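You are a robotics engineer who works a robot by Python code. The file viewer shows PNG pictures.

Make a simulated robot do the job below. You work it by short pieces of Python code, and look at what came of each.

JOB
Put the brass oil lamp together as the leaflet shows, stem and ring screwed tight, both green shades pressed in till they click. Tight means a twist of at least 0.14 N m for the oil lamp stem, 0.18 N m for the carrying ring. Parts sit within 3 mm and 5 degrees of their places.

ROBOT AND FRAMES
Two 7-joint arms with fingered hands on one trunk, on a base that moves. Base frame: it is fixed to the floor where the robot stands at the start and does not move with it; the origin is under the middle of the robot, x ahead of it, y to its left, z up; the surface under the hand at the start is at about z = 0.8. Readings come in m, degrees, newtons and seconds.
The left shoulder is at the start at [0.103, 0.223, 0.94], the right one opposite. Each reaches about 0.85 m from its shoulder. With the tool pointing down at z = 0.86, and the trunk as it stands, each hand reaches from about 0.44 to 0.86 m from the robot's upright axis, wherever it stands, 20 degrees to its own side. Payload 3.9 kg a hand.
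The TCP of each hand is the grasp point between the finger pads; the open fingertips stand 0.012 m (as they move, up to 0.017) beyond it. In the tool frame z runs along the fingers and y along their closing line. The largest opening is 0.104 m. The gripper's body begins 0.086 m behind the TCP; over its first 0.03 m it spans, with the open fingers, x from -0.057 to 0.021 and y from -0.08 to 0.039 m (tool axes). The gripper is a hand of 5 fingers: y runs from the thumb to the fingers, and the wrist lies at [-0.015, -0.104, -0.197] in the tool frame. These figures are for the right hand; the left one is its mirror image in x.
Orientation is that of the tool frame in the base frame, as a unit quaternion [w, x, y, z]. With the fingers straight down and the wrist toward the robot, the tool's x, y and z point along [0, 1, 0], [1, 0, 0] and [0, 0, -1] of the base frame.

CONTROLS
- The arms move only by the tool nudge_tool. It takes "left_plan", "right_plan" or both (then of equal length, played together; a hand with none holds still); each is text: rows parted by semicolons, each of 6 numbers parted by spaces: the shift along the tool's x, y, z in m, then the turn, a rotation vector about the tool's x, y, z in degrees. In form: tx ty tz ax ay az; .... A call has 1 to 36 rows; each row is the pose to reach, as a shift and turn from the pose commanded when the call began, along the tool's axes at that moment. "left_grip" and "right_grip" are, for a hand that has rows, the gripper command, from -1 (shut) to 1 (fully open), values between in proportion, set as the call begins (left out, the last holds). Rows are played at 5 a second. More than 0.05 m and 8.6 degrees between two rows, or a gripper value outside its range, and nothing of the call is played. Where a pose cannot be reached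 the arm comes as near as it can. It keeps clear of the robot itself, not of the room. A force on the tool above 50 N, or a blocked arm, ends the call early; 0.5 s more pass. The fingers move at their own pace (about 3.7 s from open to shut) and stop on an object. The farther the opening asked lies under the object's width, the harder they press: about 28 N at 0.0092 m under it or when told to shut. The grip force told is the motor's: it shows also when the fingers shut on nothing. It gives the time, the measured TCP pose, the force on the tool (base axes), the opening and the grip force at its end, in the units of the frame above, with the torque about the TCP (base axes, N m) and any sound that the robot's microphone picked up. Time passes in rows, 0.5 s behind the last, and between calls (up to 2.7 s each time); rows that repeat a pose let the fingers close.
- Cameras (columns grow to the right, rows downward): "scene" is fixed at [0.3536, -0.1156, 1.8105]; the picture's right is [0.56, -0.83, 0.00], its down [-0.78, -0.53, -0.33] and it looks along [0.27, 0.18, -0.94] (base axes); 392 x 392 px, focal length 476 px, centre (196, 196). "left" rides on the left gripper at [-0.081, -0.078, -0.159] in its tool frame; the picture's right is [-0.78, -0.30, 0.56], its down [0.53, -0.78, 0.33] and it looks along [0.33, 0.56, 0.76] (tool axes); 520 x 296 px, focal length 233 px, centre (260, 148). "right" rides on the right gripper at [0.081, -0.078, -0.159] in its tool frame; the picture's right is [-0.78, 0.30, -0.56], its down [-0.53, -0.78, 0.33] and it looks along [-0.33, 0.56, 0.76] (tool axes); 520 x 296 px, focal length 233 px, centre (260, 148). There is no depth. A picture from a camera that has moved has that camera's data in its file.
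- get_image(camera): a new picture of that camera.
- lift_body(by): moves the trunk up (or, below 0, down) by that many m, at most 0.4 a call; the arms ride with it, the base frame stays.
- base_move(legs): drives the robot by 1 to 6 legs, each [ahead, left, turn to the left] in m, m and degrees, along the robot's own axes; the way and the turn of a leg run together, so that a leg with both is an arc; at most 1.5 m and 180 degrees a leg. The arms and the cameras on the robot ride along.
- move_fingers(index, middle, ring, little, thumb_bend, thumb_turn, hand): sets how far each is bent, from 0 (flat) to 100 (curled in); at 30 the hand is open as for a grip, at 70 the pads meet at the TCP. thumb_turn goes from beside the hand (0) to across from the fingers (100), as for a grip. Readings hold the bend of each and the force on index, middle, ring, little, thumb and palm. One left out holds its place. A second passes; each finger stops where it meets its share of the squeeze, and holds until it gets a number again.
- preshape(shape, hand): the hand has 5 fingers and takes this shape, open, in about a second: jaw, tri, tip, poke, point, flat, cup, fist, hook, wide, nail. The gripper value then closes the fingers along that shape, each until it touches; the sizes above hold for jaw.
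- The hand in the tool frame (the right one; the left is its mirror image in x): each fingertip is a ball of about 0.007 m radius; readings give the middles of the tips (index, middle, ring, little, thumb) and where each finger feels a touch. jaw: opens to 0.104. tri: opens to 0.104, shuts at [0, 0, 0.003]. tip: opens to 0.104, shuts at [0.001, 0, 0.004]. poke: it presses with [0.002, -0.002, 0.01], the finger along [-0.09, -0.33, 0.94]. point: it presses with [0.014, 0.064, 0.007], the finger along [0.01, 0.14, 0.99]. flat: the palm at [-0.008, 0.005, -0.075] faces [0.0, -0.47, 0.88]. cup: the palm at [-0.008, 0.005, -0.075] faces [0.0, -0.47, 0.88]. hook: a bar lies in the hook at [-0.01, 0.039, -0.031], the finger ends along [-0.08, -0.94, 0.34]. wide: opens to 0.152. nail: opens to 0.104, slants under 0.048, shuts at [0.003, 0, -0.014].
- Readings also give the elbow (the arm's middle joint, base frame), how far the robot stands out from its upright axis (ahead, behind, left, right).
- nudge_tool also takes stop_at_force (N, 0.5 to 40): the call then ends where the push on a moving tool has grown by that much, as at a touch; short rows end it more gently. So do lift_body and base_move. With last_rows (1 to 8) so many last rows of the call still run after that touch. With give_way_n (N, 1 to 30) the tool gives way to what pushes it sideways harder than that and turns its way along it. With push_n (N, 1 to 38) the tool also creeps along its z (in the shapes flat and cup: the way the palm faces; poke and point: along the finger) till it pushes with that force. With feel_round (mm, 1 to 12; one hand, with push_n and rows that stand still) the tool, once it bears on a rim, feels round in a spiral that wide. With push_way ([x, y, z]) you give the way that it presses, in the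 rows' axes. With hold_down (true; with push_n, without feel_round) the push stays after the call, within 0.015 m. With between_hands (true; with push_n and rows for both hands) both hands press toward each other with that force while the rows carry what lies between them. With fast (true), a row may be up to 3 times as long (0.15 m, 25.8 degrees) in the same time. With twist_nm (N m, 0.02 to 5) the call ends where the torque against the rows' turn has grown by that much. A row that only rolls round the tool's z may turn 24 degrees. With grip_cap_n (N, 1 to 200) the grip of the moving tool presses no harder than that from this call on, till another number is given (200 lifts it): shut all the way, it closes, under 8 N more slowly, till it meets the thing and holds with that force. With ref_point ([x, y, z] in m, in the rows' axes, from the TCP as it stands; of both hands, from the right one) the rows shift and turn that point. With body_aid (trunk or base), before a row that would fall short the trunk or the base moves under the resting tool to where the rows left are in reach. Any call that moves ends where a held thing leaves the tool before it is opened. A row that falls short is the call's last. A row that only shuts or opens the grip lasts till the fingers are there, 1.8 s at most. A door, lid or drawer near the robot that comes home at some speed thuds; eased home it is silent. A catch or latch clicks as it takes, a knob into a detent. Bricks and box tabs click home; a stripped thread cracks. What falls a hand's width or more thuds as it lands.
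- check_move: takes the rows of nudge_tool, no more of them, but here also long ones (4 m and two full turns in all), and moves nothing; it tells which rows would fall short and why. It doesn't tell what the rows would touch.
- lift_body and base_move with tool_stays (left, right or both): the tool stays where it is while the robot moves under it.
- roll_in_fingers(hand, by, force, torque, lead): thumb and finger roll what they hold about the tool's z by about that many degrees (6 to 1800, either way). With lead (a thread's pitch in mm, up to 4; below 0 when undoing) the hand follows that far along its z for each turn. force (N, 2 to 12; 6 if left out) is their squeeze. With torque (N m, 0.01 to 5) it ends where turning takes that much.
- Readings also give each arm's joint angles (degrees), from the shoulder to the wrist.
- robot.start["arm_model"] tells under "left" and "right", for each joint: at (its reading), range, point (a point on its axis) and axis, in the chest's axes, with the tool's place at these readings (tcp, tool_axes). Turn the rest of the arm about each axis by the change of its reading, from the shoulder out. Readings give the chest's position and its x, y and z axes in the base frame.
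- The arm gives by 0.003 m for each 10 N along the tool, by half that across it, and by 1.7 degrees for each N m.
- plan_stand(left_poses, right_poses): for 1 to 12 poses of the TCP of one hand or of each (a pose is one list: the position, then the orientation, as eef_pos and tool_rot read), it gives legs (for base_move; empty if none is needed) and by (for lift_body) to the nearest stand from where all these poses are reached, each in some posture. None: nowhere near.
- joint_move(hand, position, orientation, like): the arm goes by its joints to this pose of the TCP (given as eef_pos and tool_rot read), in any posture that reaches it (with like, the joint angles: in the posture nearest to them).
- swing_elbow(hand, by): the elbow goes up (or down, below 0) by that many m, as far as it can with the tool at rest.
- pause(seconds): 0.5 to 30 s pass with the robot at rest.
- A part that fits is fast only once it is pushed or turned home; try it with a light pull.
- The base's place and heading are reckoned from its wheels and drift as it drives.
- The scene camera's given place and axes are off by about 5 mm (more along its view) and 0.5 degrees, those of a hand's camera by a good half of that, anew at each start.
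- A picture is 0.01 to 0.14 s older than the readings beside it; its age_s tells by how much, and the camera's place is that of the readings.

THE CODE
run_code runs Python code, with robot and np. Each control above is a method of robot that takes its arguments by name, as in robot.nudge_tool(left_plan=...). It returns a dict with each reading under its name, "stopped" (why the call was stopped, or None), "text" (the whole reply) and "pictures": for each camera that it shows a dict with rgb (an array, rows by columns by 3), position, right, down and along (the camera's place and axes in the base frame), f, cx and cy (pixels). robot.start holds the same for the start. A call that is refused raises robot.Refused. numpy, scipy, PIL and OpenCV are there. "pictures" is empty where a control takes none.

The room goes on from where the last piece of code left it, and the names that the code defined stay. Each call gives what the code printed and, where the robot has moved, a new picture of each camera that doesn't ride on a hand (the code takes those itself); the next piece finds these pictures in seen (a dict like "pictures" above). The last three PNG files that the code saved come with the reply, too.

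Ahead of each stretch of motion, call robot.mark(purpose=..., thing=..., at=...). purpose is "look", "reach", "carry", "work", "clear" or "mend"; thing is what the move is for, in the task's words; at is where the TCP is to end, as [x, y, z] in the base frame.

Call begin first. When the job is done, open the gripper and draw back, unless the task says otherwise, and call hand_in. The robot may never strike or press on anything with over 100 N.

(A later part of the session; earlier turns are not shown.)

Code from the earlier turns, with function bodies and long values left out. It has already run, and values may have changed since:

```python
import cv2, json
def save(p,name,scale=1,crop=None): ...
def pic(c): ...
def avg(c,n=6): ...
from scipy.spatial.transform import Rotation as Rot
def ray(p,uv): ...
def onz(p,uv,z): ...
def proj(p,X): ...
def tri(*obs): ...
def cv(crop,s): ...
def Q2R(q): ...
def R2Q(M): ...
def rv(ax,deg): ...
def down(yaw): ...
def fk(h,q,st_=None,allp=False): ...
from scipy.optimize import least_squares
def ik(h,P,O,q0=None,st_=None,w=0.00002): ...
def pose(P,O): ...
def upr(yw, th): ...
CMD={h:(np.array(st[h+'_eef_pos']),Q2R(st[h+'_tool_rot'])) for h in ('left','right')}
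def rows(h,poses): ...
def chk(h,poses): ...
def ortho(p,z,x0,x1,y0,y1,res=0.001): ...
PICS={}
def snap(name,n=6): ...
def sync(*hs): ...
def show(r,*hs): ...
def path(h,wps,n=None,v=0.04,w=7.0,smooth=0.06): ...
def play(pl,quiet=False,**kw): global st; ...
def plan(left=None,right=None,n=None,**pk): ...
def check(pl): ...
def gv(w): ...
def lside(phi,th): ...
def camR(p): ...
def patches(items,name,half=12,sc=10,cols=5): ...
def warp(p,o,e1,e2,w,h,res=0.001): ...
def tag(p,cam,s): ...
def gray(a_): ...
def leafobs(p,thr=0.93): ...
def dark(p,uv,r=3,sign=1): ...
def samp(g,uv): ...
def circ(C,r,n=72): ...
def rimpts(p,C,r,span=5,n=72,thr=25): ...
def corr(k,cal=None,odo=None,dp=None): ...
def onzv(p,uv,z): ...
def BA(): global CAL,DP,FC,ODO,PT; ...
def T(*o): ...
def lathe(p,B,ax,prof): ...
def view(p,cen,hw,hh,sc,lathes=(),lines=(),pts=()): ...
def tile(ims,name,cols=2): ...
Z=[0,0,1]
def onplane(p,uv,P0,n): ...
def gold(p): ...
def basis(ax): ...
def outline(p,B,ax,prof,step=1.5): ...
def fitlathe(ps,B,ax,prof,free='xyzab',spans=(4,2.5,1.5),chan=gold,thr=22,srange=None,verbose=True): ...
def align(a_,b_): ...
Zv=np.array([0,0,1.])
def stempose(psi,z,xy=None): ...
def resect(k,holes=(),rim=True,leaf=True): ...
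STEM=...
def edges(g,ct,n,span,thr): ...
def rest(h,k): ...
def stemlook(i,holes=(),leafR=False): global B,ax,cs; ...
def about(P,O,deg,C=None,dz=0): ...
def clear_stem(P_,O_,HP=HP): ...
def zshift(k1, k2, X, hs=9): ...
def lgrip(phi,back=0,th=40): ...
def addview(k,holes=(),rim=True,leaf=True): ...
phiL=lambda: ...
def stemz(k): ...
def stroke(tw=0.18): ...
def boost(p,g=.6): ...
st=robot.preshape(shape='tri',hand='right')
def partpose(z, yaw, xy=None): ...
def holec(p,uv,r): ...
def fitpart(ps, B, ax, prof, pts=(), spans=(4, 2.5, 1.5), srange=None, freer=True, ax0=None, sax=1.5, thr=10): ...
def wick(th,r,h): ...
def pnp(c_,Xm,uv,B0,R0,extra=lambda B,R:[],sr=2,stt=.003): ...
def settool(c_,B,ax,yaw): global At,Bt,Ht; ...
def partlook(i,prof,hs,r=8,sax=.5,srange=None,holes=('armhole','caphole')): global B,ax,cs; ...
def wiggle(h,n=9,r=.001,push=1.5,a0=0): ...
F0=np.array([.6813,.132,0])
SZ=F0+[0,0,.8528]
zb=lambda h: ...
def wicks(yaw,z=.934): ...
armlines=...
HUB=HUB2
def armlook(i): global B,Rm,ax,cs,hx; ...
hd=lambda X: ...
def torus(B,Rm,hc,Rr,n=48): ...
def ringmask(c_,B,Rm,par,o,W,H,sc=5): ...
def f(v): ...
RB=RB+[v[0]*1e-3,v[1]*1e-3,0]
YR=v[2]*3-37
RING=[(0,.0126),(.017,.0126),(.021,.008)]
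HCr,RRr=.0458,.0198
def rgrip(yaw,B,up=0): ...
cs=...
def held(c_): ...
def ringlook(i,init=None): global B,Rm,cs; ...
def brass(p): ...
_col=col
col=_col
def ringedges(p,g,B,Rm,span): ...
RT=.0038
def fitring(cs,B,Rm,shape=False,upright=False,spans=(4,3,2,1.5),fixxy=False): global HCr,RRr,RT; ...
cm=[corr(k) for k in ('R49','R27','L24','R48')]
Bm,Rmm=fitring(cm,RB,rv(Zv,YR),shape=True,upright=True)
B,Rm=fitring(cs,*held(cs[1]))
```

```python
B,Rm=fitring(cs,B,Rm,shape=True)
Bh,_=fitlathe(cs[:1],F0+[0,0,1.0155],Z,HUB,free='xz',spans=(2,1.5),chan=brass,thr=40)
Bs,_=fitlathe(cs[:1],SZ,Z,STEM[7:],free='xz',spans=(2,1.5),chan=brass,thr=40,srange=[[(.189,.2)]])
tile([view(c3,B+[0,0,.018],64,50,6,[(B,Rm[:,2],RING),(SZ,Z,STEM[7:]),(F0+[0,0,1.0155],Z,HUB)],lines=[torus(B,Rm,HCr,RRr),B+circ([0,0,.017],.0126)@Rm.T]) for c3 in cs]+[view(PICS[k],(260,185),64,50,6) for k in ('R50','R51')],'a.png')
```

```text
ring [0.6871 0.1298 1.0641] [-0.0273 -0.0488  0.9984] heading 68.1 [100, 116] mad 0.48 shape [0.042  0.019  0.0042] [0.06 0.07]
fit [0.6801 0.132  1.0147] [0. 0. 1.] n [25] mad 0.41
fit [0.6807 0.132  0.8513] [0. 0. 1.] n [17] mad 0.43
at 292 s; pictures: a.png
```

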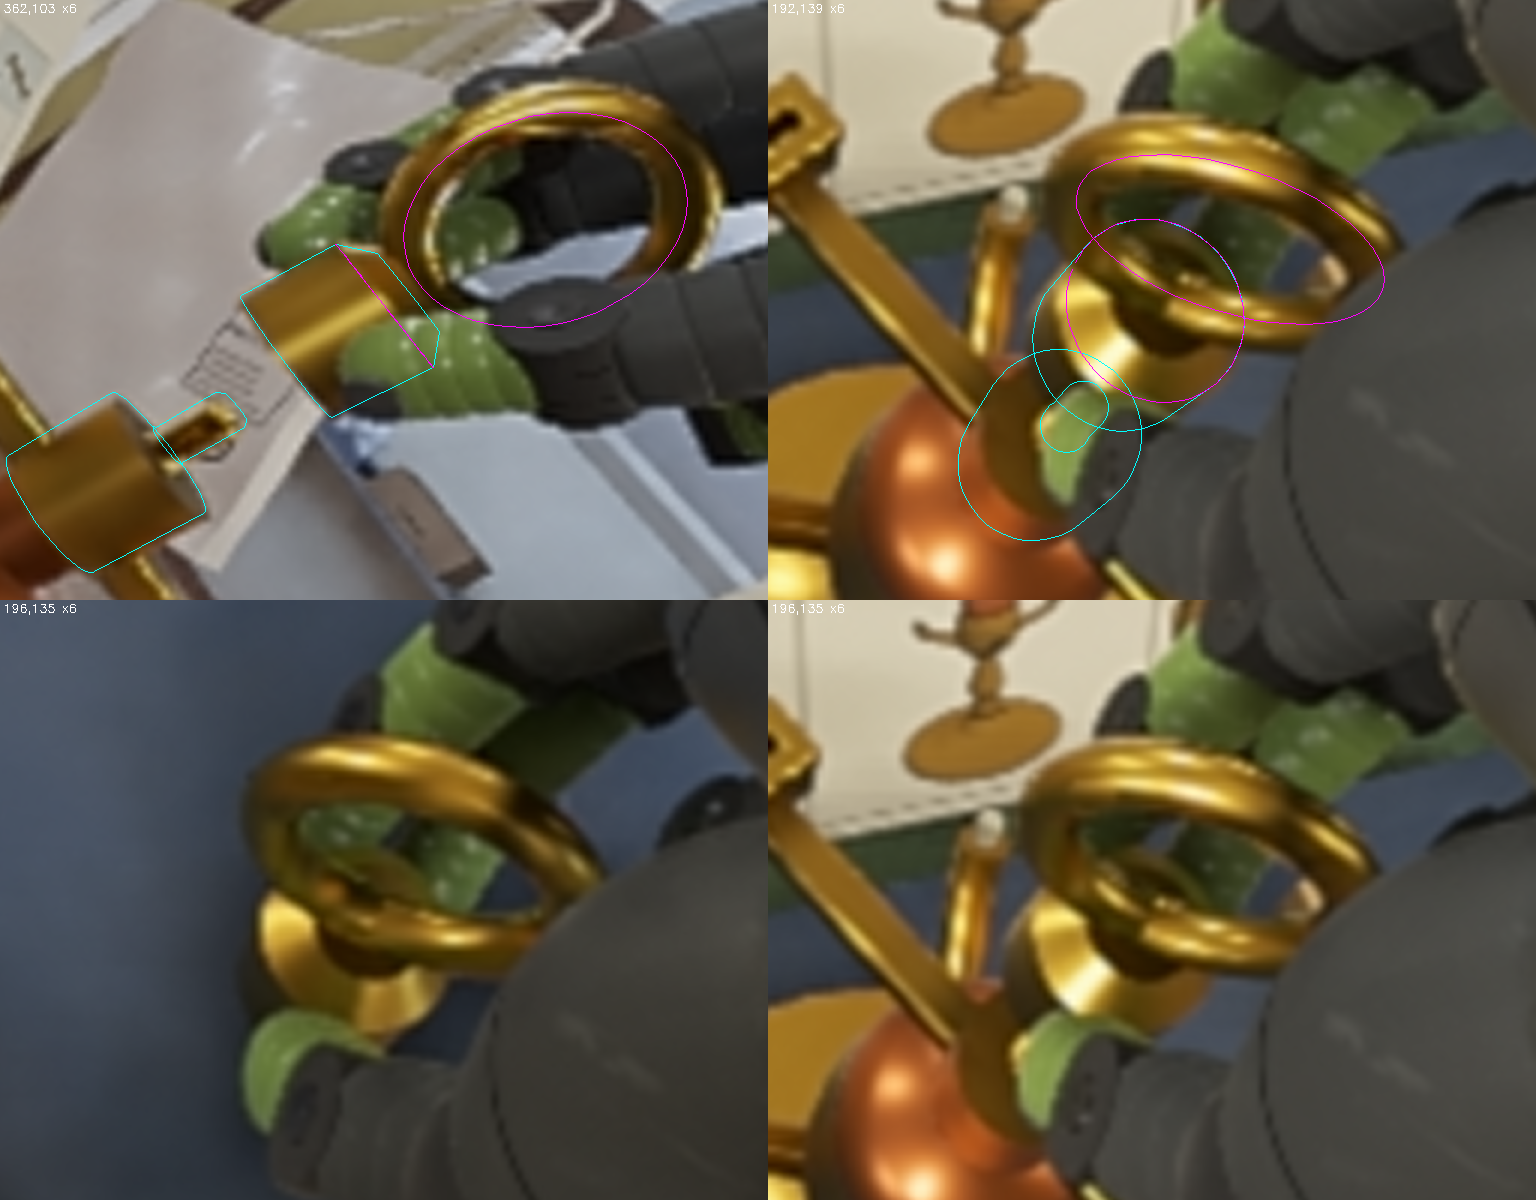

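```python
HCr,RRr,RT=.0425,.019,.004;RING=[(0,.0126),(.016,.0126),(.021,.008)]
F0=np.array([.6811,.1321,0]);SZ=F0+[0,0,.852]
ax=np.array([-.018,-.035,1]);ax/=np.linalg.norm(ax)
settool(cs[1],np.array([.6867,.1297,1.064]),ax,68);rest('right','R51')
play(plan(right=[partpose(1.056,68)],n=4))
def ringlook(i,init=None,**kw):
    global cs,B,Rm
    snap('L%d'%i);snap('R%d'%i);cs=[resect('L%d'%i,[]),resect('R%d'%i,[])]
    B,Rm=init or held(cs[1]);print('pred',B,Rm[:,2]);B,Rm=fitring(cs,B,Rm,**kw)
    tile([view(c3,B+[0,0,.02],64,50,6,[(B,Rm[:,2],RING),(SZ,Z,STEM[7:])],lines=[torus(B,Rm,HCr,RRr),B+circ([0,0,.016],.0126)@Rm.T]) for c3 in cs],'a.png')
ringlook(52,spans=(3,2,1.5))
```

```text
t 293.5 stopped: None
  >> right joints allow a turn about the tool's z of: [70.0, -140.0]
  right pos [0.6775, 0.131, 1.0692] F [-0.1, -0.4, -1.4] T [0.01, -0.01, 0.01] w 0.0171 g 20.0 ff [9.7, 8.6, 0.0, 0.1, 18.2, 0.0] bend [64.0, 63.0, 100.0, 100.0, 62.0, 100.0] q [106.5, 20.5, -82.6, 81.6, 61.3, -91.1, 95.9]
    right_touch [[0.0078, 0.0116, 0.0034], [-0.0072, 0.0129, 0.0046], None, None, [0.0003, -0.0125, 0.0036]]
    right joints allow a turn about the tool's z of [70.0, -140.0]
   off right [-0.0023 -0.0016 -0.0018] [-0.02  0.05 -0.1 ]
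L52 17 29  resect L52 [ 0.13  0.18  0.73 -0.11 -0.02  0.02] mad 0.24
R52 23 58  resect R52 [ 0.53  0.35  0.82  0.16 -0.19 -0.03] mad 0.31
pred [0.6794 0.1323 1.0555] [-0.0026 -0.0012  1.    ]
ring [0.68   0.1319 1.0555] [-0.0218 -0.0003  0.9998] heading 66.5 [99, 93] mad 0.49 shape [0.0425 0.019  0.004 ] [0.11 0.15]
at 293 s; pictures: scene, a.png
```

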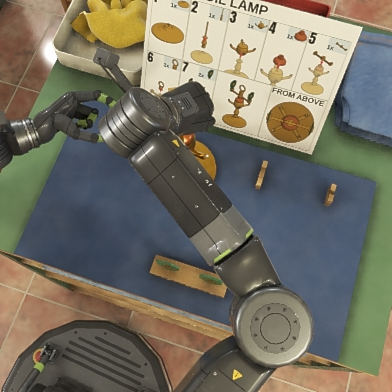

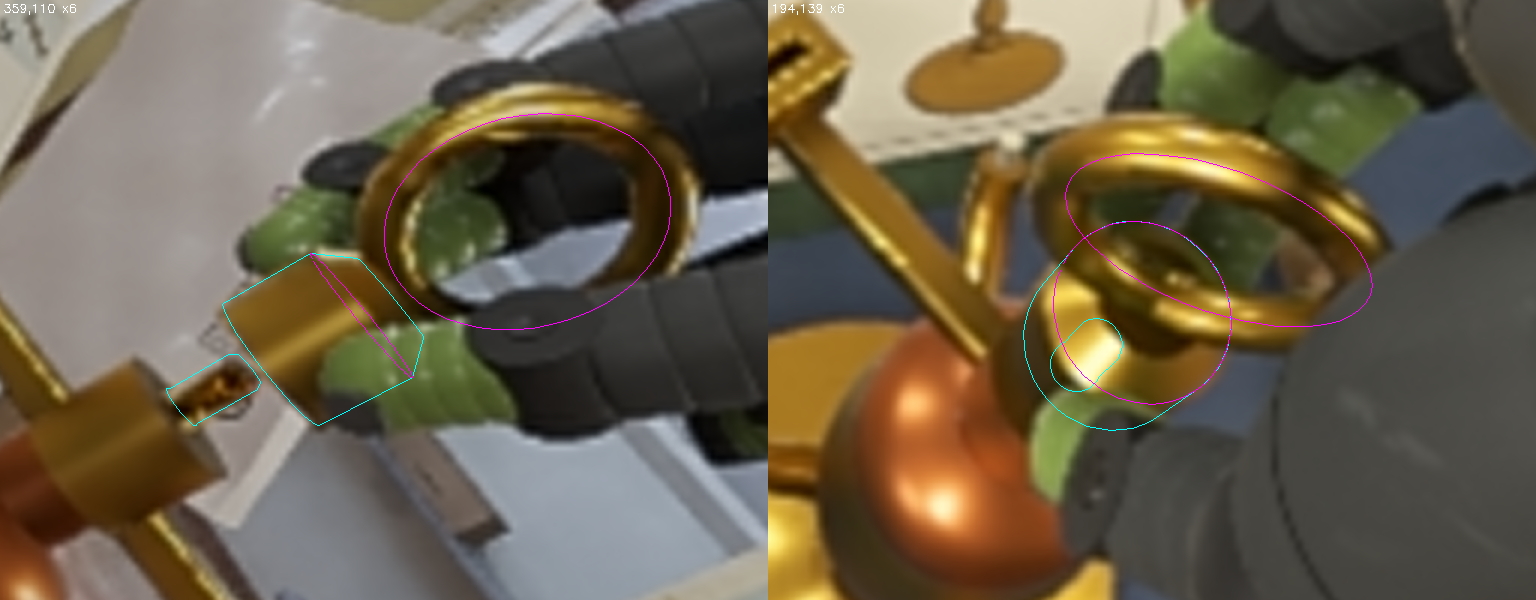

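```python
ax=np.array([-.013,0,1]);ax/=np.linalg.norm(ax)
settool(cs[1],np.array([.6799,.1322,1.0555]),ax,67);rest('right','R52');xy=np.array([.6809,.132])
play({'right':[partpose(z,68,xy) for z in np.r_[1.055,np.arange(1.054,1.036,-.0015)]]},stop_at_force=4);print(zb('right'))
ringlook(53,spans=(3,2,1.5))
```

```text
t 296.7 stopped: stopped in row 14 (right hand): the force on the tool changed by as much as was asked; the commanded pose now lies on the row's line, as far along as the tool got
  >> right joints allow a turn about the tool's z of: [70.0, -140.0]
  >> stopped in row 14 (right hand): the force on the tool changed by as much as was asked; the commanded pose now lies on the row's line, as far along as the tool got
  right pos [0.6796, 0.1315, 1.056] F [0.8, -0.8, 1.9] T [-0.03, -0.05, -0.02] w 0.0169 g 20.4 ff [11.9, 9.1, 0.1, 0.0, 19.1, 0.0] bend [64.0, 63.0, 100.0, 100.0, 62.0, 100.0] q [104.9, 20.9, -82.6, 81.6, 60.9, -89.9, 95.0]
    right_touch [[0.0075, 0.0108, 0.0032], [-0.007, 0.011, 0.0046], None, None, [0.0004, -0.0124, 0.0015]]
    right joints allow a turn about the tool's z of [70.0, -140.0]
   off right [ 0.0004 -0.001   0.005 ] [-0.13  0.17 -0.18]
1.0419665641000828
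L53 17 31  resect L53 [ 0.18  0.25  0.7  -0.1  -0.03  0.02] mad 0.25
R53 22 57  resect R53 [ 0.    0.66 -0.23 -0.01 -0.02  0.13] mad 0.29
pred [0.6815 0.1315 1.0418] [0.002  0.0013 1.    ]
ring [0.6819 0.1306 1.0421] [-0.0403  0.0187  0.999 ] heading 67.9 [93, 90] mad 0.52 shape [0.0425 0.019  0.004 ] [0.06 0.25]
at 297 s; pictures: scene, a.png
```

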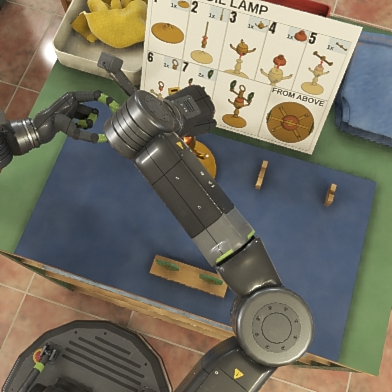

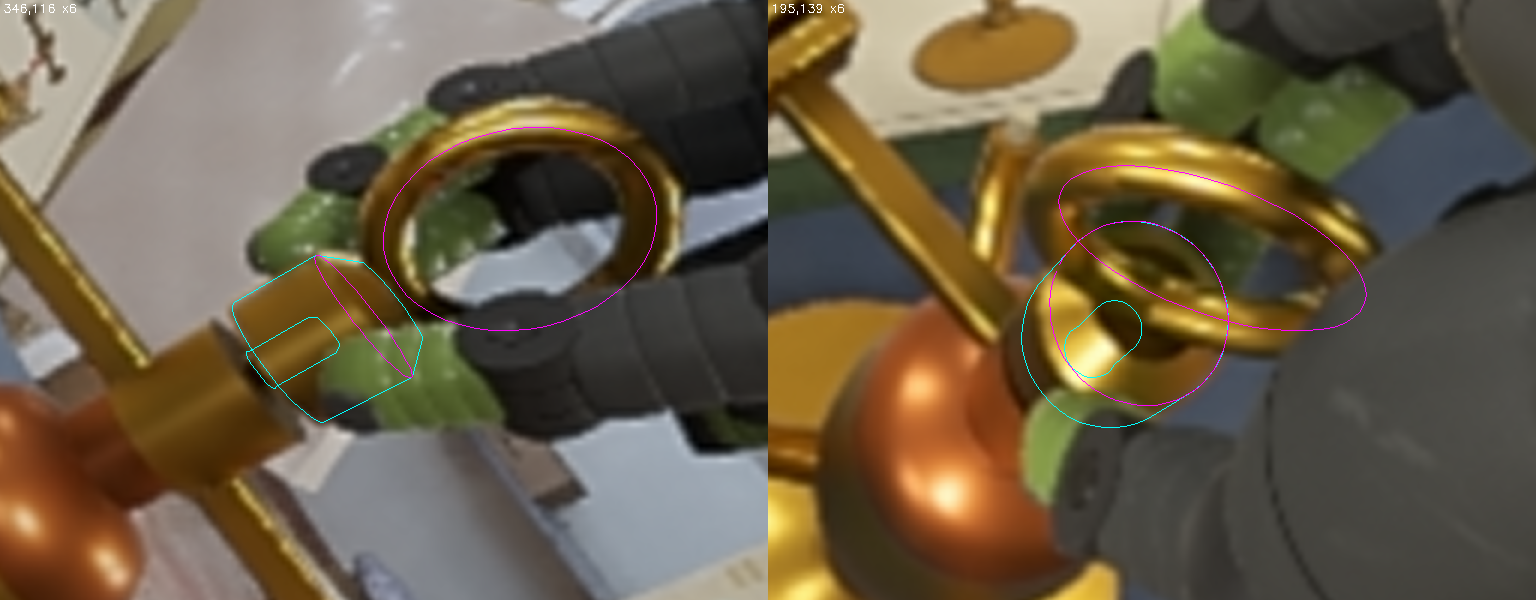

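```python
def ease(n,a_=.2):
    t=np.arange(1,n+1)/n;return np.where(t<a_,t*t/(2*a_),np.where(t>1-a_,1-a_-(1-t)**2/(2*a_),t-a_/2))/(1-a_)
yawR=lambda:float(np.degrees(np.arctan2(*Q2R(st['right_tool_rot'])[1::-1,1])))
rest('right','R53');P0,O0=CMD['right'];y0=yawR();print(y0)
robot.mark(purpose='work',thing='carrying ring',at=(F0+[0,0,1.053]).tolist())
pl={'right':[about(P0,O0,-(y0+78)*e_) for e_ in ease(10)]}
if check(pl):
    play(pl,twist_nm=.17,push_n=2,push_way=(O0.T@[0,0,-1.]).tolist());HR=68+yawR()-y0;print('heading',HR)
    ringlook(54,init=(F0+[0,0,1.0418],rv(Zv,HR)),spans=(3,2,1.5))
```

```text
-21.496804016371495
10 rows: every row is in reach
t 299.1 stopped: None
  >> right joints allow a turn about the tool's z of: [20.0, -210.0]
  right pos [0.6777, 0.1335, 1.0562] F [0.7, -2.5, 0.4] T [-0.06, 0.0, 0.02] w 0.0177 g 19.9 ff [12.1, 9.7, 0.0, 0.0, 17.7, 0.0] bend [64.0, 63.0, 100.0, 100.0, 62.0, 100.0] q [107.3, -2.1, -87.8, 49.8, 61.6, -116.6, 133.9]
    right_touch [[0.0076, 0.0118, 0.0022], [-0.0065, 0.0118, 0.0059], None, None, [-0.0013, -0.0123, 0.0018]]
    right joints allow a turn about the tool's z of [20.0, -210.0]
   off right [-0.0026  0.0004 -0.0007] [-0.39  0.14  0.08]
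heading 11.732057543506695
L54 15 30  resect L54 [ 0.13  0.18  0.73 -0.1  -0.02  0.03] mad 0.24
R54 15 49  resect R54 [-0.07 -0.08  0.25  0.01  0.02  0.14] mad 0.33
pred [0.6811 0.1321 1.0418] [0. 0. 1.]
ring [0.68   0.1309 1.0414] [0.0133 0.0243 0.9996] heading 12.5 [69, 84] mad 0.35 shape [0.0425 0.019  0.004 ] [-0.04  0.05]
at 299 s; pictures: scene, a.png
```

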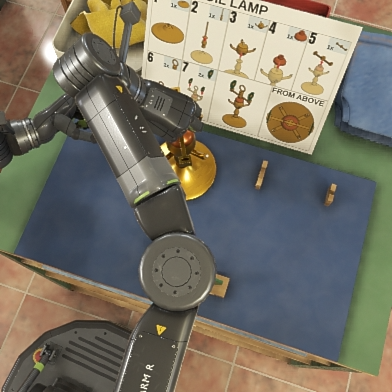

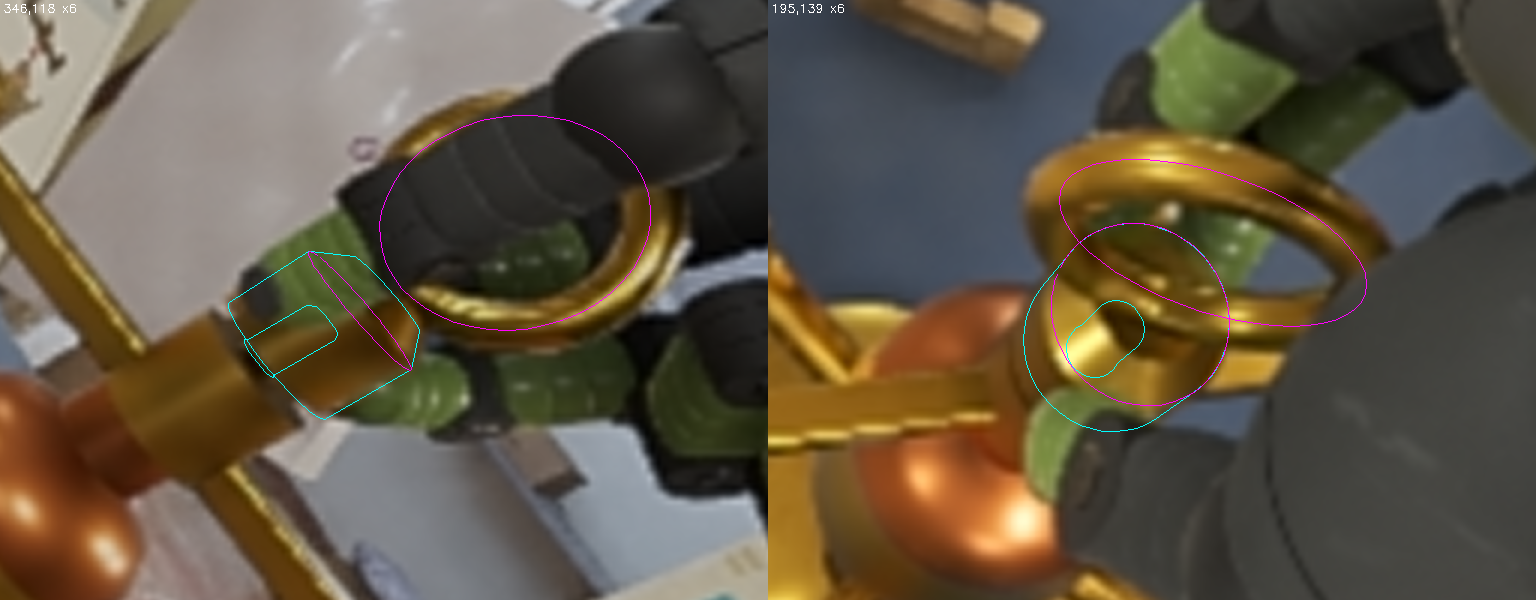

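```python
TURN=68-HR;NI=55
def ringyaw(cs,z,h0):
    # heading only, ring upright on the lamp's axis
    gs=[brass(p) for p in cs];best=[]
    for h in np.arange(h0-30,h0+30.1,1):
        t=np.radians(np.arange(-40,221,5));C=F0+[0,0,z]+np.stack([RRr*np.cos(t),0*t,HCr+RRr*np.sin(t)],1)@rv(Zv,h).T
        best.append((sum(samp(cv2.GaussianBlur(g,(0,0),3),proj(p,C)).mean() for p,g in zip(cs,gs)),h))
    return max(best)[1]
def rstroke(y1=62,y2=-72,tw=.17,rate=6.5):
    global TURN,HR,NI,cs,B,Rm
    z=1.042-TURN/360*.00125;Bz=F0+[0,0,z];rest('right','R%d'%(NI-1));y0=yawR()
    rel=(HR-y1+10)%180-10
    if rel<35: y1-=35-rel
    n=int(np.ceil((y1-y0)/6.6))
    play({'right':[rgrip(y0,Bz)]*3+[rgrip(y0+(y1-y0)*e_,Bz) for e_ in ease(n)]},right_grip=gv(.042),quiet=True)
    if st['stopped'] or max(st['right_finger forces'])>2: show(st,'right');return False
    snap('R%d'%NI,3);c_=resect('R%d'%NI,[]);rest('right','R%d'%NI);NI+=1;Pg,Og=rgrip(y1,Bz);print('   off before grip',(c_['tP']-Pg).round(4),'ring at',ringyaw([c_],z,HR),'expected',round(HR,1))
    play({'right':[(Pg,Og)]*5},right_grip=-1,quiet=True)
    if st['stopped']: show(st,'right');return False
    play({'right':[rgrip(y1+(y2-y1)*e_,Bz-[0,0,.0004*e_]) for e_ in ease(int(np.ceil((y1-y2)/rate)),.12)]},twist_nm=tw)
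    d=y1-yawR();h0=HR
    snap('L%d'%NI,3);snap('R%d'%NI,3);cs=[resect('L%d'%NI,[]),resect('R%d'%NI,[])];NI+=1
    HR=ringyaw(cs,z-.0004,HR-d);TURN+=h0-HR;print('hand turned %.1f, ring %.1f, heading %.1f, total %.0f'%(d,h0-HR,HR%180,TURN))
    B=F0+[0,0,1.042-TURN/360*.00125];Rm=rv(Zv,HR)
    tile([view(c3,B+[0,0,.01],77,60,5,[(B,Z,RING)],lines=[torus(B,Rm,HCr,RRr)]) for c3 in cs],'a.png')
    return not st['stopped'] and abs(d-(h0-HR))<20
for i in range(2):
    if not rstroke(): break
```

```text
R55 0 47  resect R55 [-0.24 -0.33  0.03 -0.02  0.01  0.  ] mad 0.29
   off before grip [-0.0006 -0.0008 -0.0011] ring at 22.732057543506695 expected 11.7
t 310.5 stopped: None
  >> right joints allow a turn about the tool's z of: [40.0, -220.0]
  right pos [0.679, 0.1303, 1.0548] F [-3.6, -2.9, 0.3] T [-0.07, 0.02, 0.04] w 0.0156 g 19.7 ff [10.3, 11.1, 0.0, 0.1, 19.1, 0.0] bend [64.0, 65.0, 100.0, 100.0, 62.0, 100.0] q [112.0, 1.9, -97.4, 59.3, 69.9, -109.6, 137.3]
    right_touch [[0.0073, 0.0094, 0.0035], [-0.0057, 0.0098, 0.0072], None, None, [0.0006, -0.0145, 0.0028]]
    right joints allow a turn about the tool's z of [40.0, -220.0]
   off right [-0.001  -0.0014 -0.0013] [-0.32 -0.21 -0.35]
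L56 17 30  resect L56 [ 0.08  0.22  0.71 -0.11 -0.02  0.03] mad 0.25
R56 15 49  resect R56 [ 2.21  0.65  0.38  0.04 -0.05  0.15] mad 0.29
hand turned 134.4, ring 125.4, heading 66.4, total 182
R57 12 42  resect R57 [-0.42  0.62  0.63  0.05 -0.04  0.15] mad 0.28
   off before grip [-0.0004  0.0011 -0.0006] ring at -121.62262330079383 expected -113.6
t 320.0 stopped: None
  >> right joints allow a turn about the tool's z of: [40.0, -220.0]
  right pos [0.6784, 0.1322, 1.0538] F [-1.8, -0.3, -0.2] T [-0.09, -0.02, 0.05] w 0.0176 g 19.8 ff [9.0, 9.8, 0.0, 0.0, 16.2, 0.0] bend [64.0, 65.0, 100.0, 100.0, 62.0, 100.0] q [111.9, 2.1, -97.1, 59.6, 69.9, -109.6, 137.6]
    right_touch [[0.0069, 0.0109, 0.0025], [-0.0059, 0.0111, 0.0076], None, None, [0.0008, -0.0123, 0.0022]]
    right joints allow a turn about the tool's z of [40.0, -220.0]
   off right [-0.0016  0.0005 -0.0019] [ 0.03 -0.16 -0.41]
L58 17 30  resect L58 [ 0.13  0.14  0.78 -0.1  -0.02  0.02] mad 0.24
R58 15 50  resect R58 [ 0.62  1.11  0.13  0.06 -0.05  0.03] mad 0.31
hand turned 103.8, ring 106.8, heading 139.6, total 288
at 320 s; pictures: scene, a.png
```

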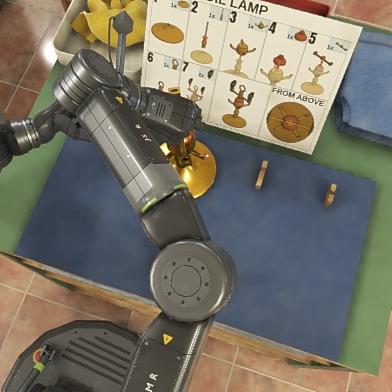

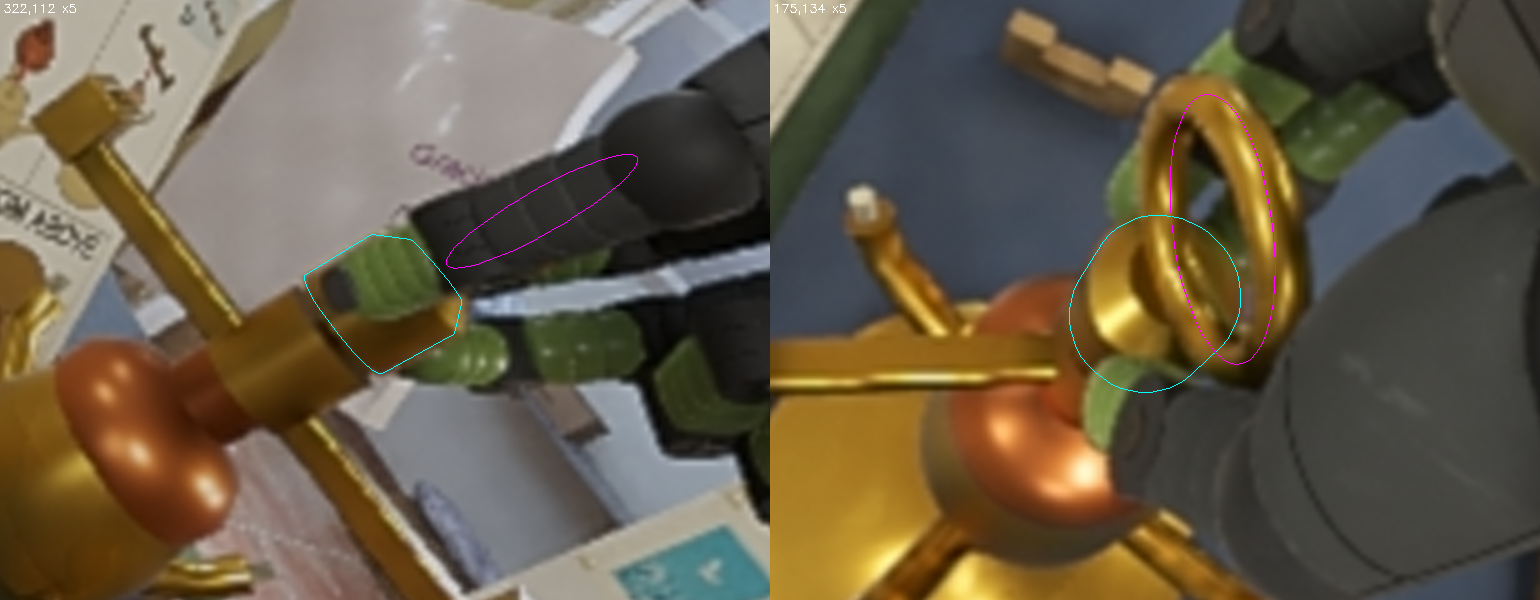

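```python
for i in range(3):
    if not rstroke(): break
tile([view(corr(k),F0+[0,0,1.04],26,26,9) for k in ('L54','L58','L%d'%(NI-1))],'b.png',3)
```

```text
R59 1 47  resect R59 [-0.36  0.22  0.02 -0.04  0.01  0.09] mad 0.35
   off before grip [ 0.0004  0.0007 -0.0006] ring at -210.41305544503712 expected -220.4
t 331.1 stopped: None
  >> right joints allow a turn about the tool's z of: [40.0, -220.0]
  right pos [0.6779, 0.1317, 1.0546] F [-2.3, 0.0, 0.6] T [-0.02, 0.08, -0.01] w 0.0142 g 19.6 ff [11.8, 9.4, 0.1, 0.0, 19.6, 0.0] bend [64.0, 65.0, 100.0, 100.0, 62.0, 100.0] q [113.6, 2.4, -99.6, 60.6, 72.3, -108.2, 138.2]
    right_touch [[0.0067, 0.0113, 0.0042], [-0.0055, 0.0117, 0.0071], None, None, [-0.0001, -0.0127, 0.0039]]
    right joints allow a turn about the tool's z of [40.0, -220.0]
   off right [-0.0021 -0.     -0.0007] [-0.11 -0.43  0.03]
L60 16 30  resect L60 [ 0.37  0.52  1.25 -0.03 -0.08  0.04] mad 0.23
R60 15 48  resect R60 [ 0.84  0.31  1.72  0.06 -0.06  0.02] mad 0.32
hand turned 134.0, ring 123.0, heading 16.6, total 411
R61 1 51  resect R61 [-0.45 -0.43  0.29 -0.11  0.    0.07] mad 0.39
   off before grip [ 0.0008 -0.0016 -0.001 ] ring at -337.38537765163824 expected -343.4
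t 342.4 stopped: None
  >> right joints allow a turn about the tool's z of: [30.0, -210.0]
  right pos [0.6777, 0.1322, 1.0548] F [-3.3, -3.1, 0.4] T [-0.01, 0.08, 0.03] w 0.0169 g 20.1 ff [8.8, 11.5, 0.1, 0.0, 17.9, 0.1] bend [64.0, 63.0, 100.0, 100.0, 63.0, 100.0] q [114.1, 1.4, -101.3, 59.1, 74.1, -107.4, 137.6]
    right_touch [[0.0066, 0.0124, 0.0018], [-0.0063, 0.0123, 0.007], None, None, [-0.0013, -0.012, 0.0033]]
    right joints allow a turn about the tool's z of [30.0, -210.0]
   off right [-0.0023  0.0005 -0.0001] [-0.35  0.24  0.12]
L62 16 29  resect L62 [-0.28  0.46  0.82 -0.11  0.02  0.06] mad 0.24
R62 15 49  resect R62 [ 0.81  1.59 -0.49  0.04 -0.07  0.31] mad 0.29
hand turned 133.9, ring 127.9, heading 68.7, total 539
R63 11 43  resect R63 [ 0.16 -0.27  0.81 -0.03 -0.04  0.1 ] mad 0.28
   off before grip [-0.0002 -0.0009  0.0002] ring at -480.26300282046594 expected -471.3
t 352.1 stopped: None
  >> right joints allow a turn about the tool's z of: [30.0, -210.0]
  right pos [0.6786, 0.1312, 1.0534] F [-1.7, -3.7, -1.2] T [-0.04, 0.01, 0.02] w 0.0158 g 20.0 ff [8.2, 13.4, 0.0, 0.1, 18.5, 0.1] bend [64.0, 64.0, 100.0, 100.0, 62.0, 100.0] q [114.9, 1.3, -102.6, 58.8, 75.6, -106.7, 137.9]
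    right_touch [[0.0064, 0.0099, 0.0034], [-0.0075, 0.0107, 0.0059], None, None, [-0.0009, -0.0125, 0.0032]]
    right joints allow a turn about the tool's z of [30.0, -210.0]
   off right [-0.0014 -0.0005 -0.001 ] [-0.17  0.27 -0.31]
L64 15 29  resect L64 [-0.27  0.42  0.7  -0.11  0.02  0.08] mad 0.25
R64 15 33  resect R64 [ 2.49 -0.32  0.46 -0.03 -0.09 -0.01] mad 0.31
hand turned 106.0, ring 114.0, heading 134.7, total 653
at 352 s; pictures: scene, a.png, b.png
```

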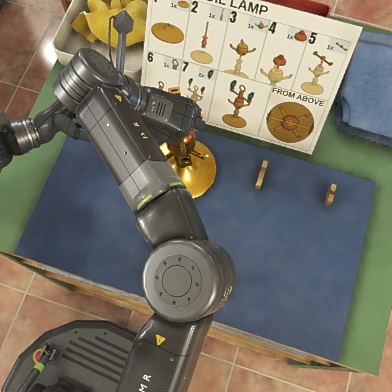

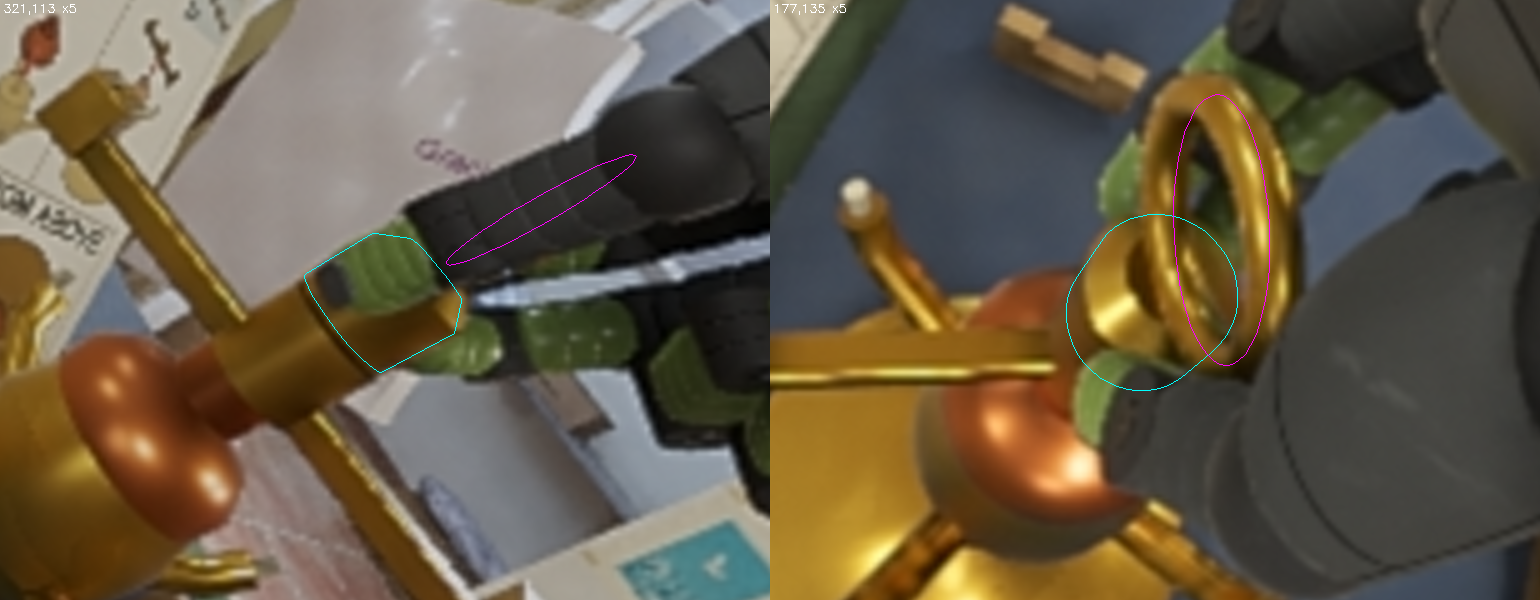

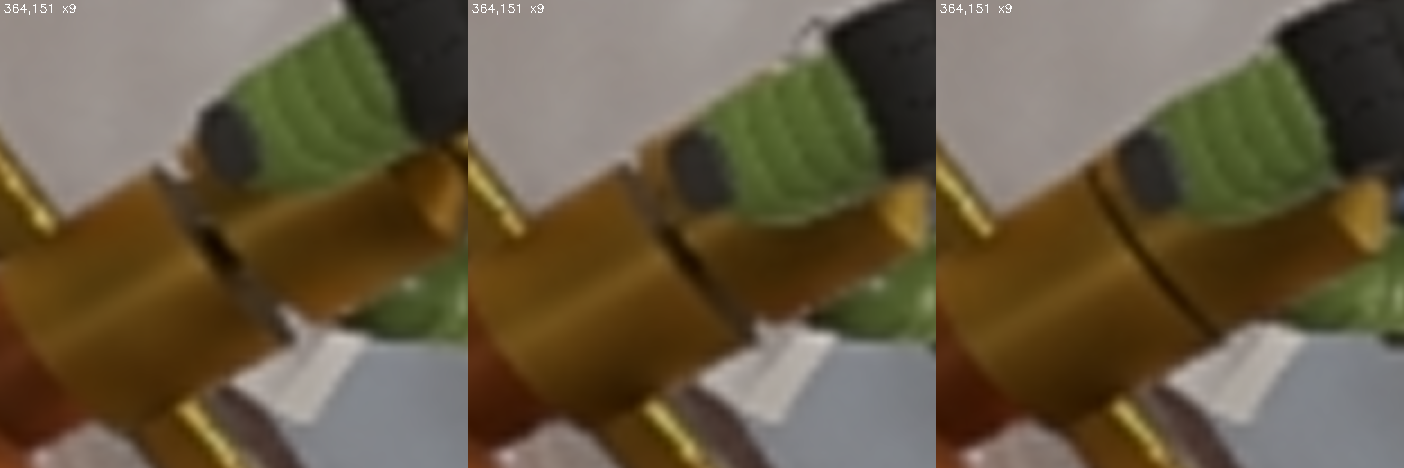

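```python
def wicks(yaw,z=.9335): return F0+[0,0,z]+np.array([rv(Zv,yaw+a_)@[.0649,0,.0474] for a_ in (45,135,225,315)])
AB=F0+[0,0,1.0153]
def stackview(ks,ya,yf,name='a.png',hr=None):
    tile([view(corr(k),F0+[0,0,1.0],*((130,100,3) if k[0]!='S' else (65,50,6)),lines=armlines(AB,rv(Zv,ya))[1::2]+([torus(F0+[0,0,1.038],rv(Zv,hr),HCr,RRr)] if hr is not None else []),pts=wicks(yf)) for k in ks],name)
stackview(['L64','R63','R61','R64'],42,40)
```

```text
at 352 s; pictures: a.png
```

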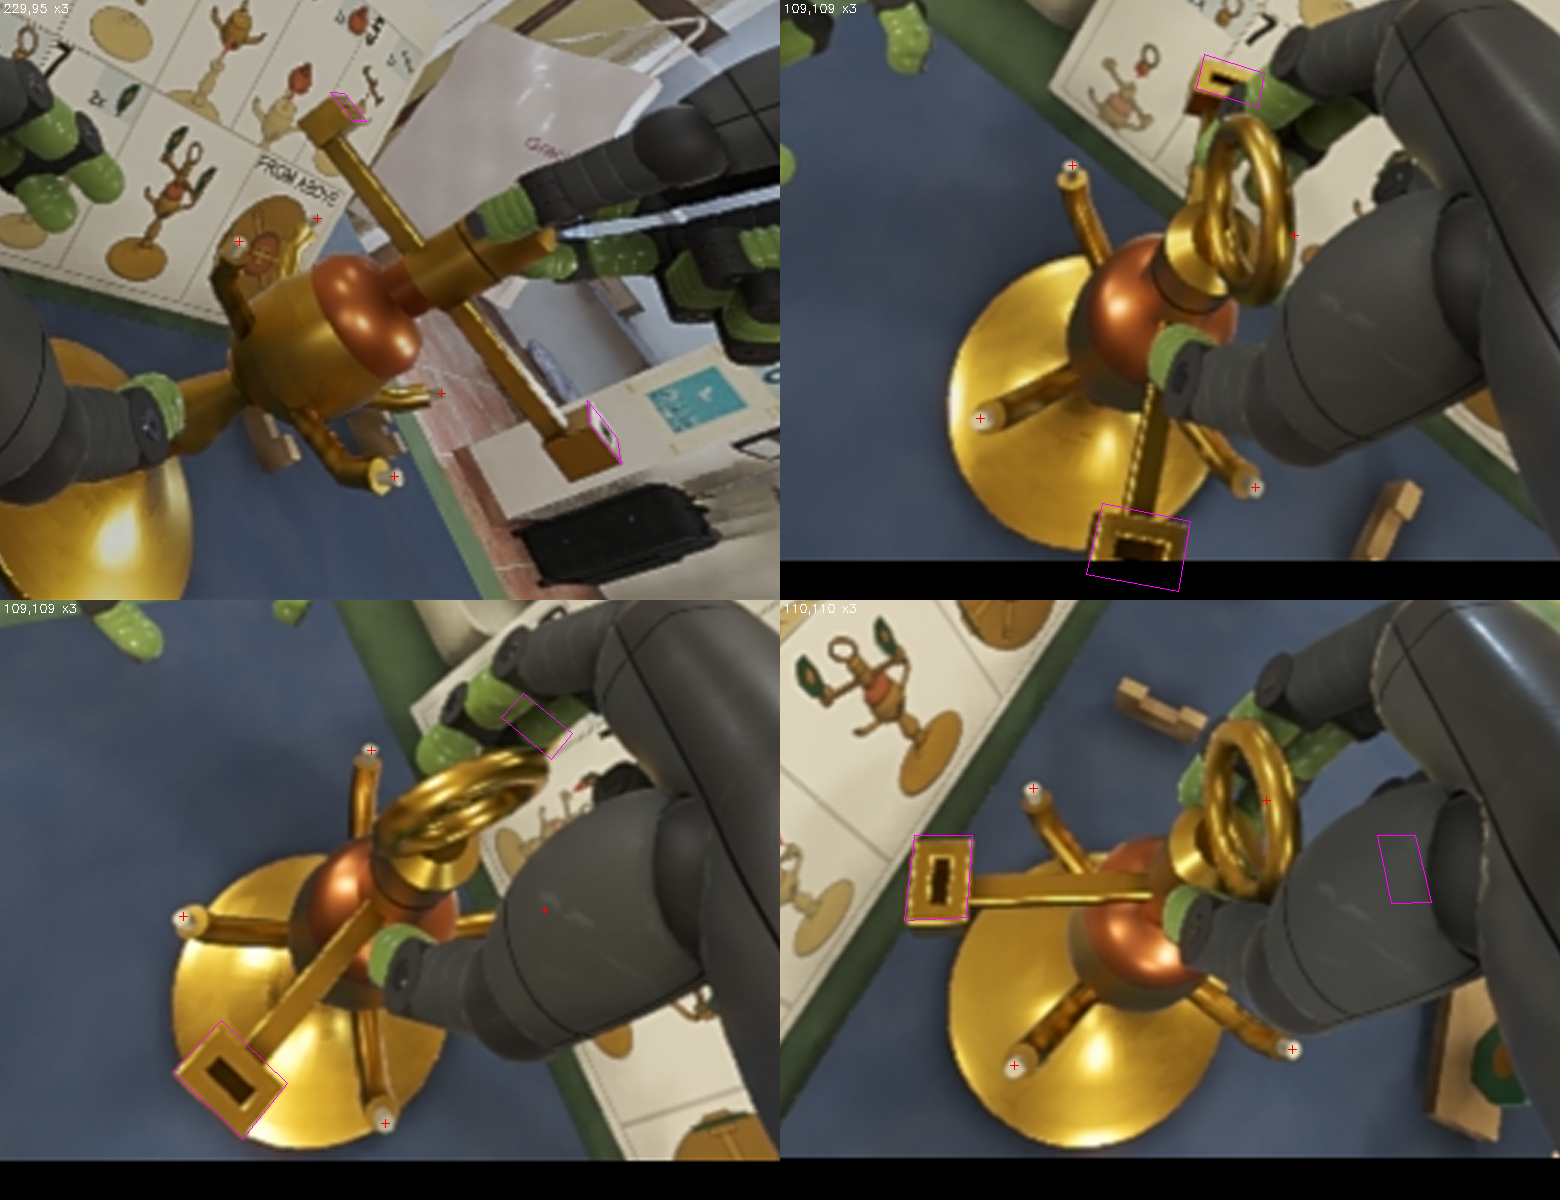

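```python
rstroke(tw=.16,rate=5)
stackview(['L%d'%(NI-1),'R%d'%(NI-1)],42,40,'b.png',HR)
```

```text
R65 1 45  resect R65 [ 0.21 -0.66  0.91 -0.11 -0.07  0.06] mad 0.44
   off before grip [-0.0006 -0.0002 -0.0014] ring at -573.3076991075234 expected -585.3
t 364.2 stopped: None
  >> right joints allow a turn about the tool's z of: [40.0, -220.0]
  right pos [0.6797, 0.132, 1.053] F [-0.5, -3.5, 0.7] T [-0.07, 0.01, 0.02] w 0.0158 g 19.8 ff [9.8, 11.7, 0.0, 0.0, 17.2, 0.0] bend [64.0, 63.0, 100.0, 100.0, 62.0, 100.0] q [116.1, 0.9, -105.7, 59.4, 77.9, -105.0, 138.5]
    right_touch [[0.0067, 0.0106, 0.0026], [-0.0088, 0.0113, 0.0054], None, None, [-0.0014, -0.0136, 0.0035]]
    right joints allow a turn about the tool's z of [40.0, -220.0]
   off right [-0.0003  0.0003 -0.0011] [-0.65 -0.05  0.08]
L66 16 29  resect L66 [-0.4   0.43  0.79 -0.12  0.02  0.08] mad 0.25
R66 15 47  resect R66 [ 0.99  0.35  1.05  0.02 -0.02  0.16] mad 0.29
hand turned 133.9, ring 124.9, heading 9.8, total 778
at 364 s; pictures: scene, a.png, b.png
```

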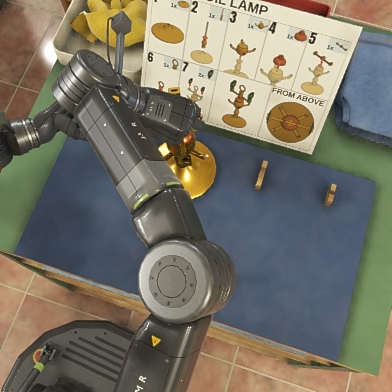

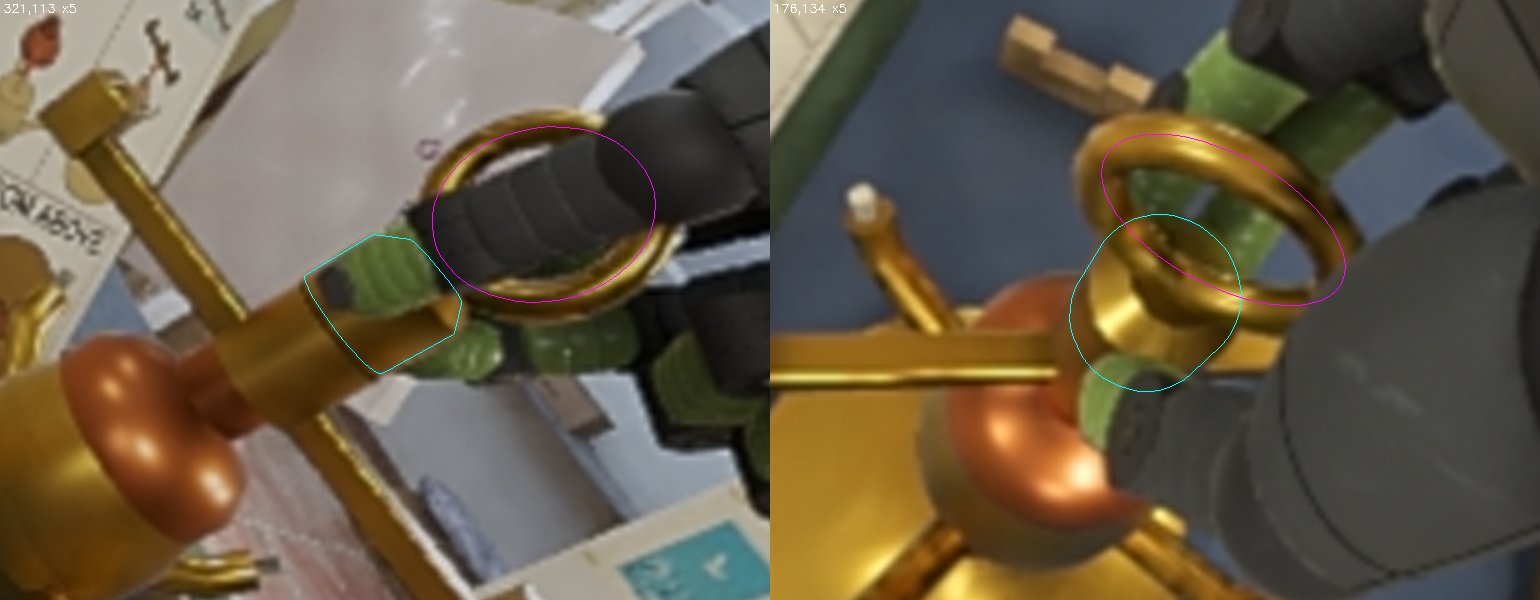

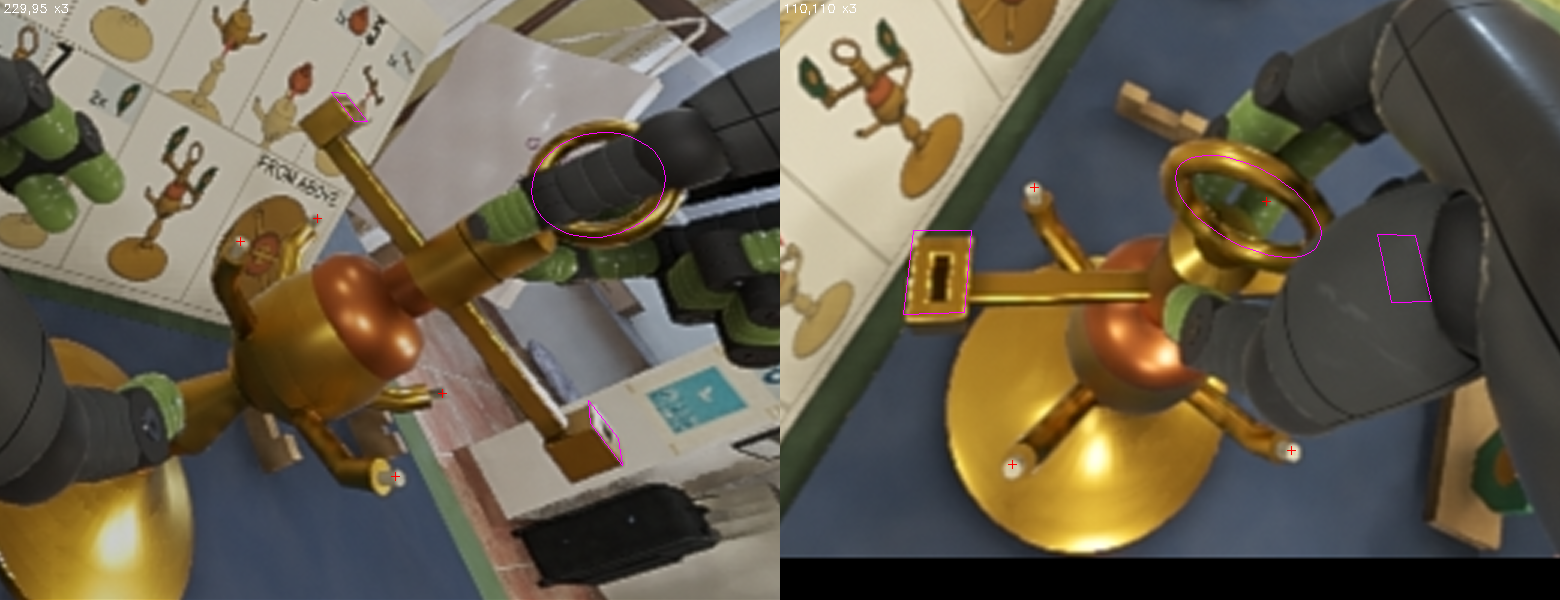

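```python
rstroke(tw=.16,rate=5)
stackview(['L%d'%(NI-1),'R%d'%(NI-1)],42,40,'a.png',HR)
tile([view(corr(k),F0+[0,0,1.04],26,26,9) for k in ('L64','L66','L%d'%(NI-1))],'b.png',3)
```

```text
R67 1 48  resect R67 [ 0.17 -0.2  -0.05 -0.09 -0.03  0.09] mad 0.31
   off before grip [-0.002  -0.0014  0.0005] ring at -705.2262075945287 expected -710.2
t 376.7 stopped: None
  >> right joints allow a turn about the tool's z of: [30.0, -210.0]
  right pos [0.68, 0.1306, 1.0521] F [-7.9, -3.7, 0.6] T [-0.05, 0.07, 0.05] w 0.0157 g 20.8 ff [9.9, 13.1, 0.0, 0.0, 19.1, 0.0] bend [64.0, 65.0, 100.0, 100.0, 62.0, 100.0] q [116.2, 0.6, -106.4, 58.5, 78.7, -104.5, 138.6]
    right_touch [[0.0068, 0.0105, 0.0037], [-0.0052, 0.0096, 0.0078], None, None, [-0.0011, -0.0147, 0.0022]]
    right joints allow a turn about the tool's z of [30.0, -210.0]
   off right [-0.     -0.0011 -0.0015] [-0.19 -0.08 -0.56]
L68 16 30  resect L68 [-0.3   0.49  0.67 -0.09 -0.    0.05] mad 0.24
R68 15 44  resect R68 [0.78 1.12 0.71 0.13 0.01 0.03] mad 0.36
hand turned 134.6, ring 123.6, heading 66.2, total 902
at 377 s; pictures: scene, a.png, b.png
```

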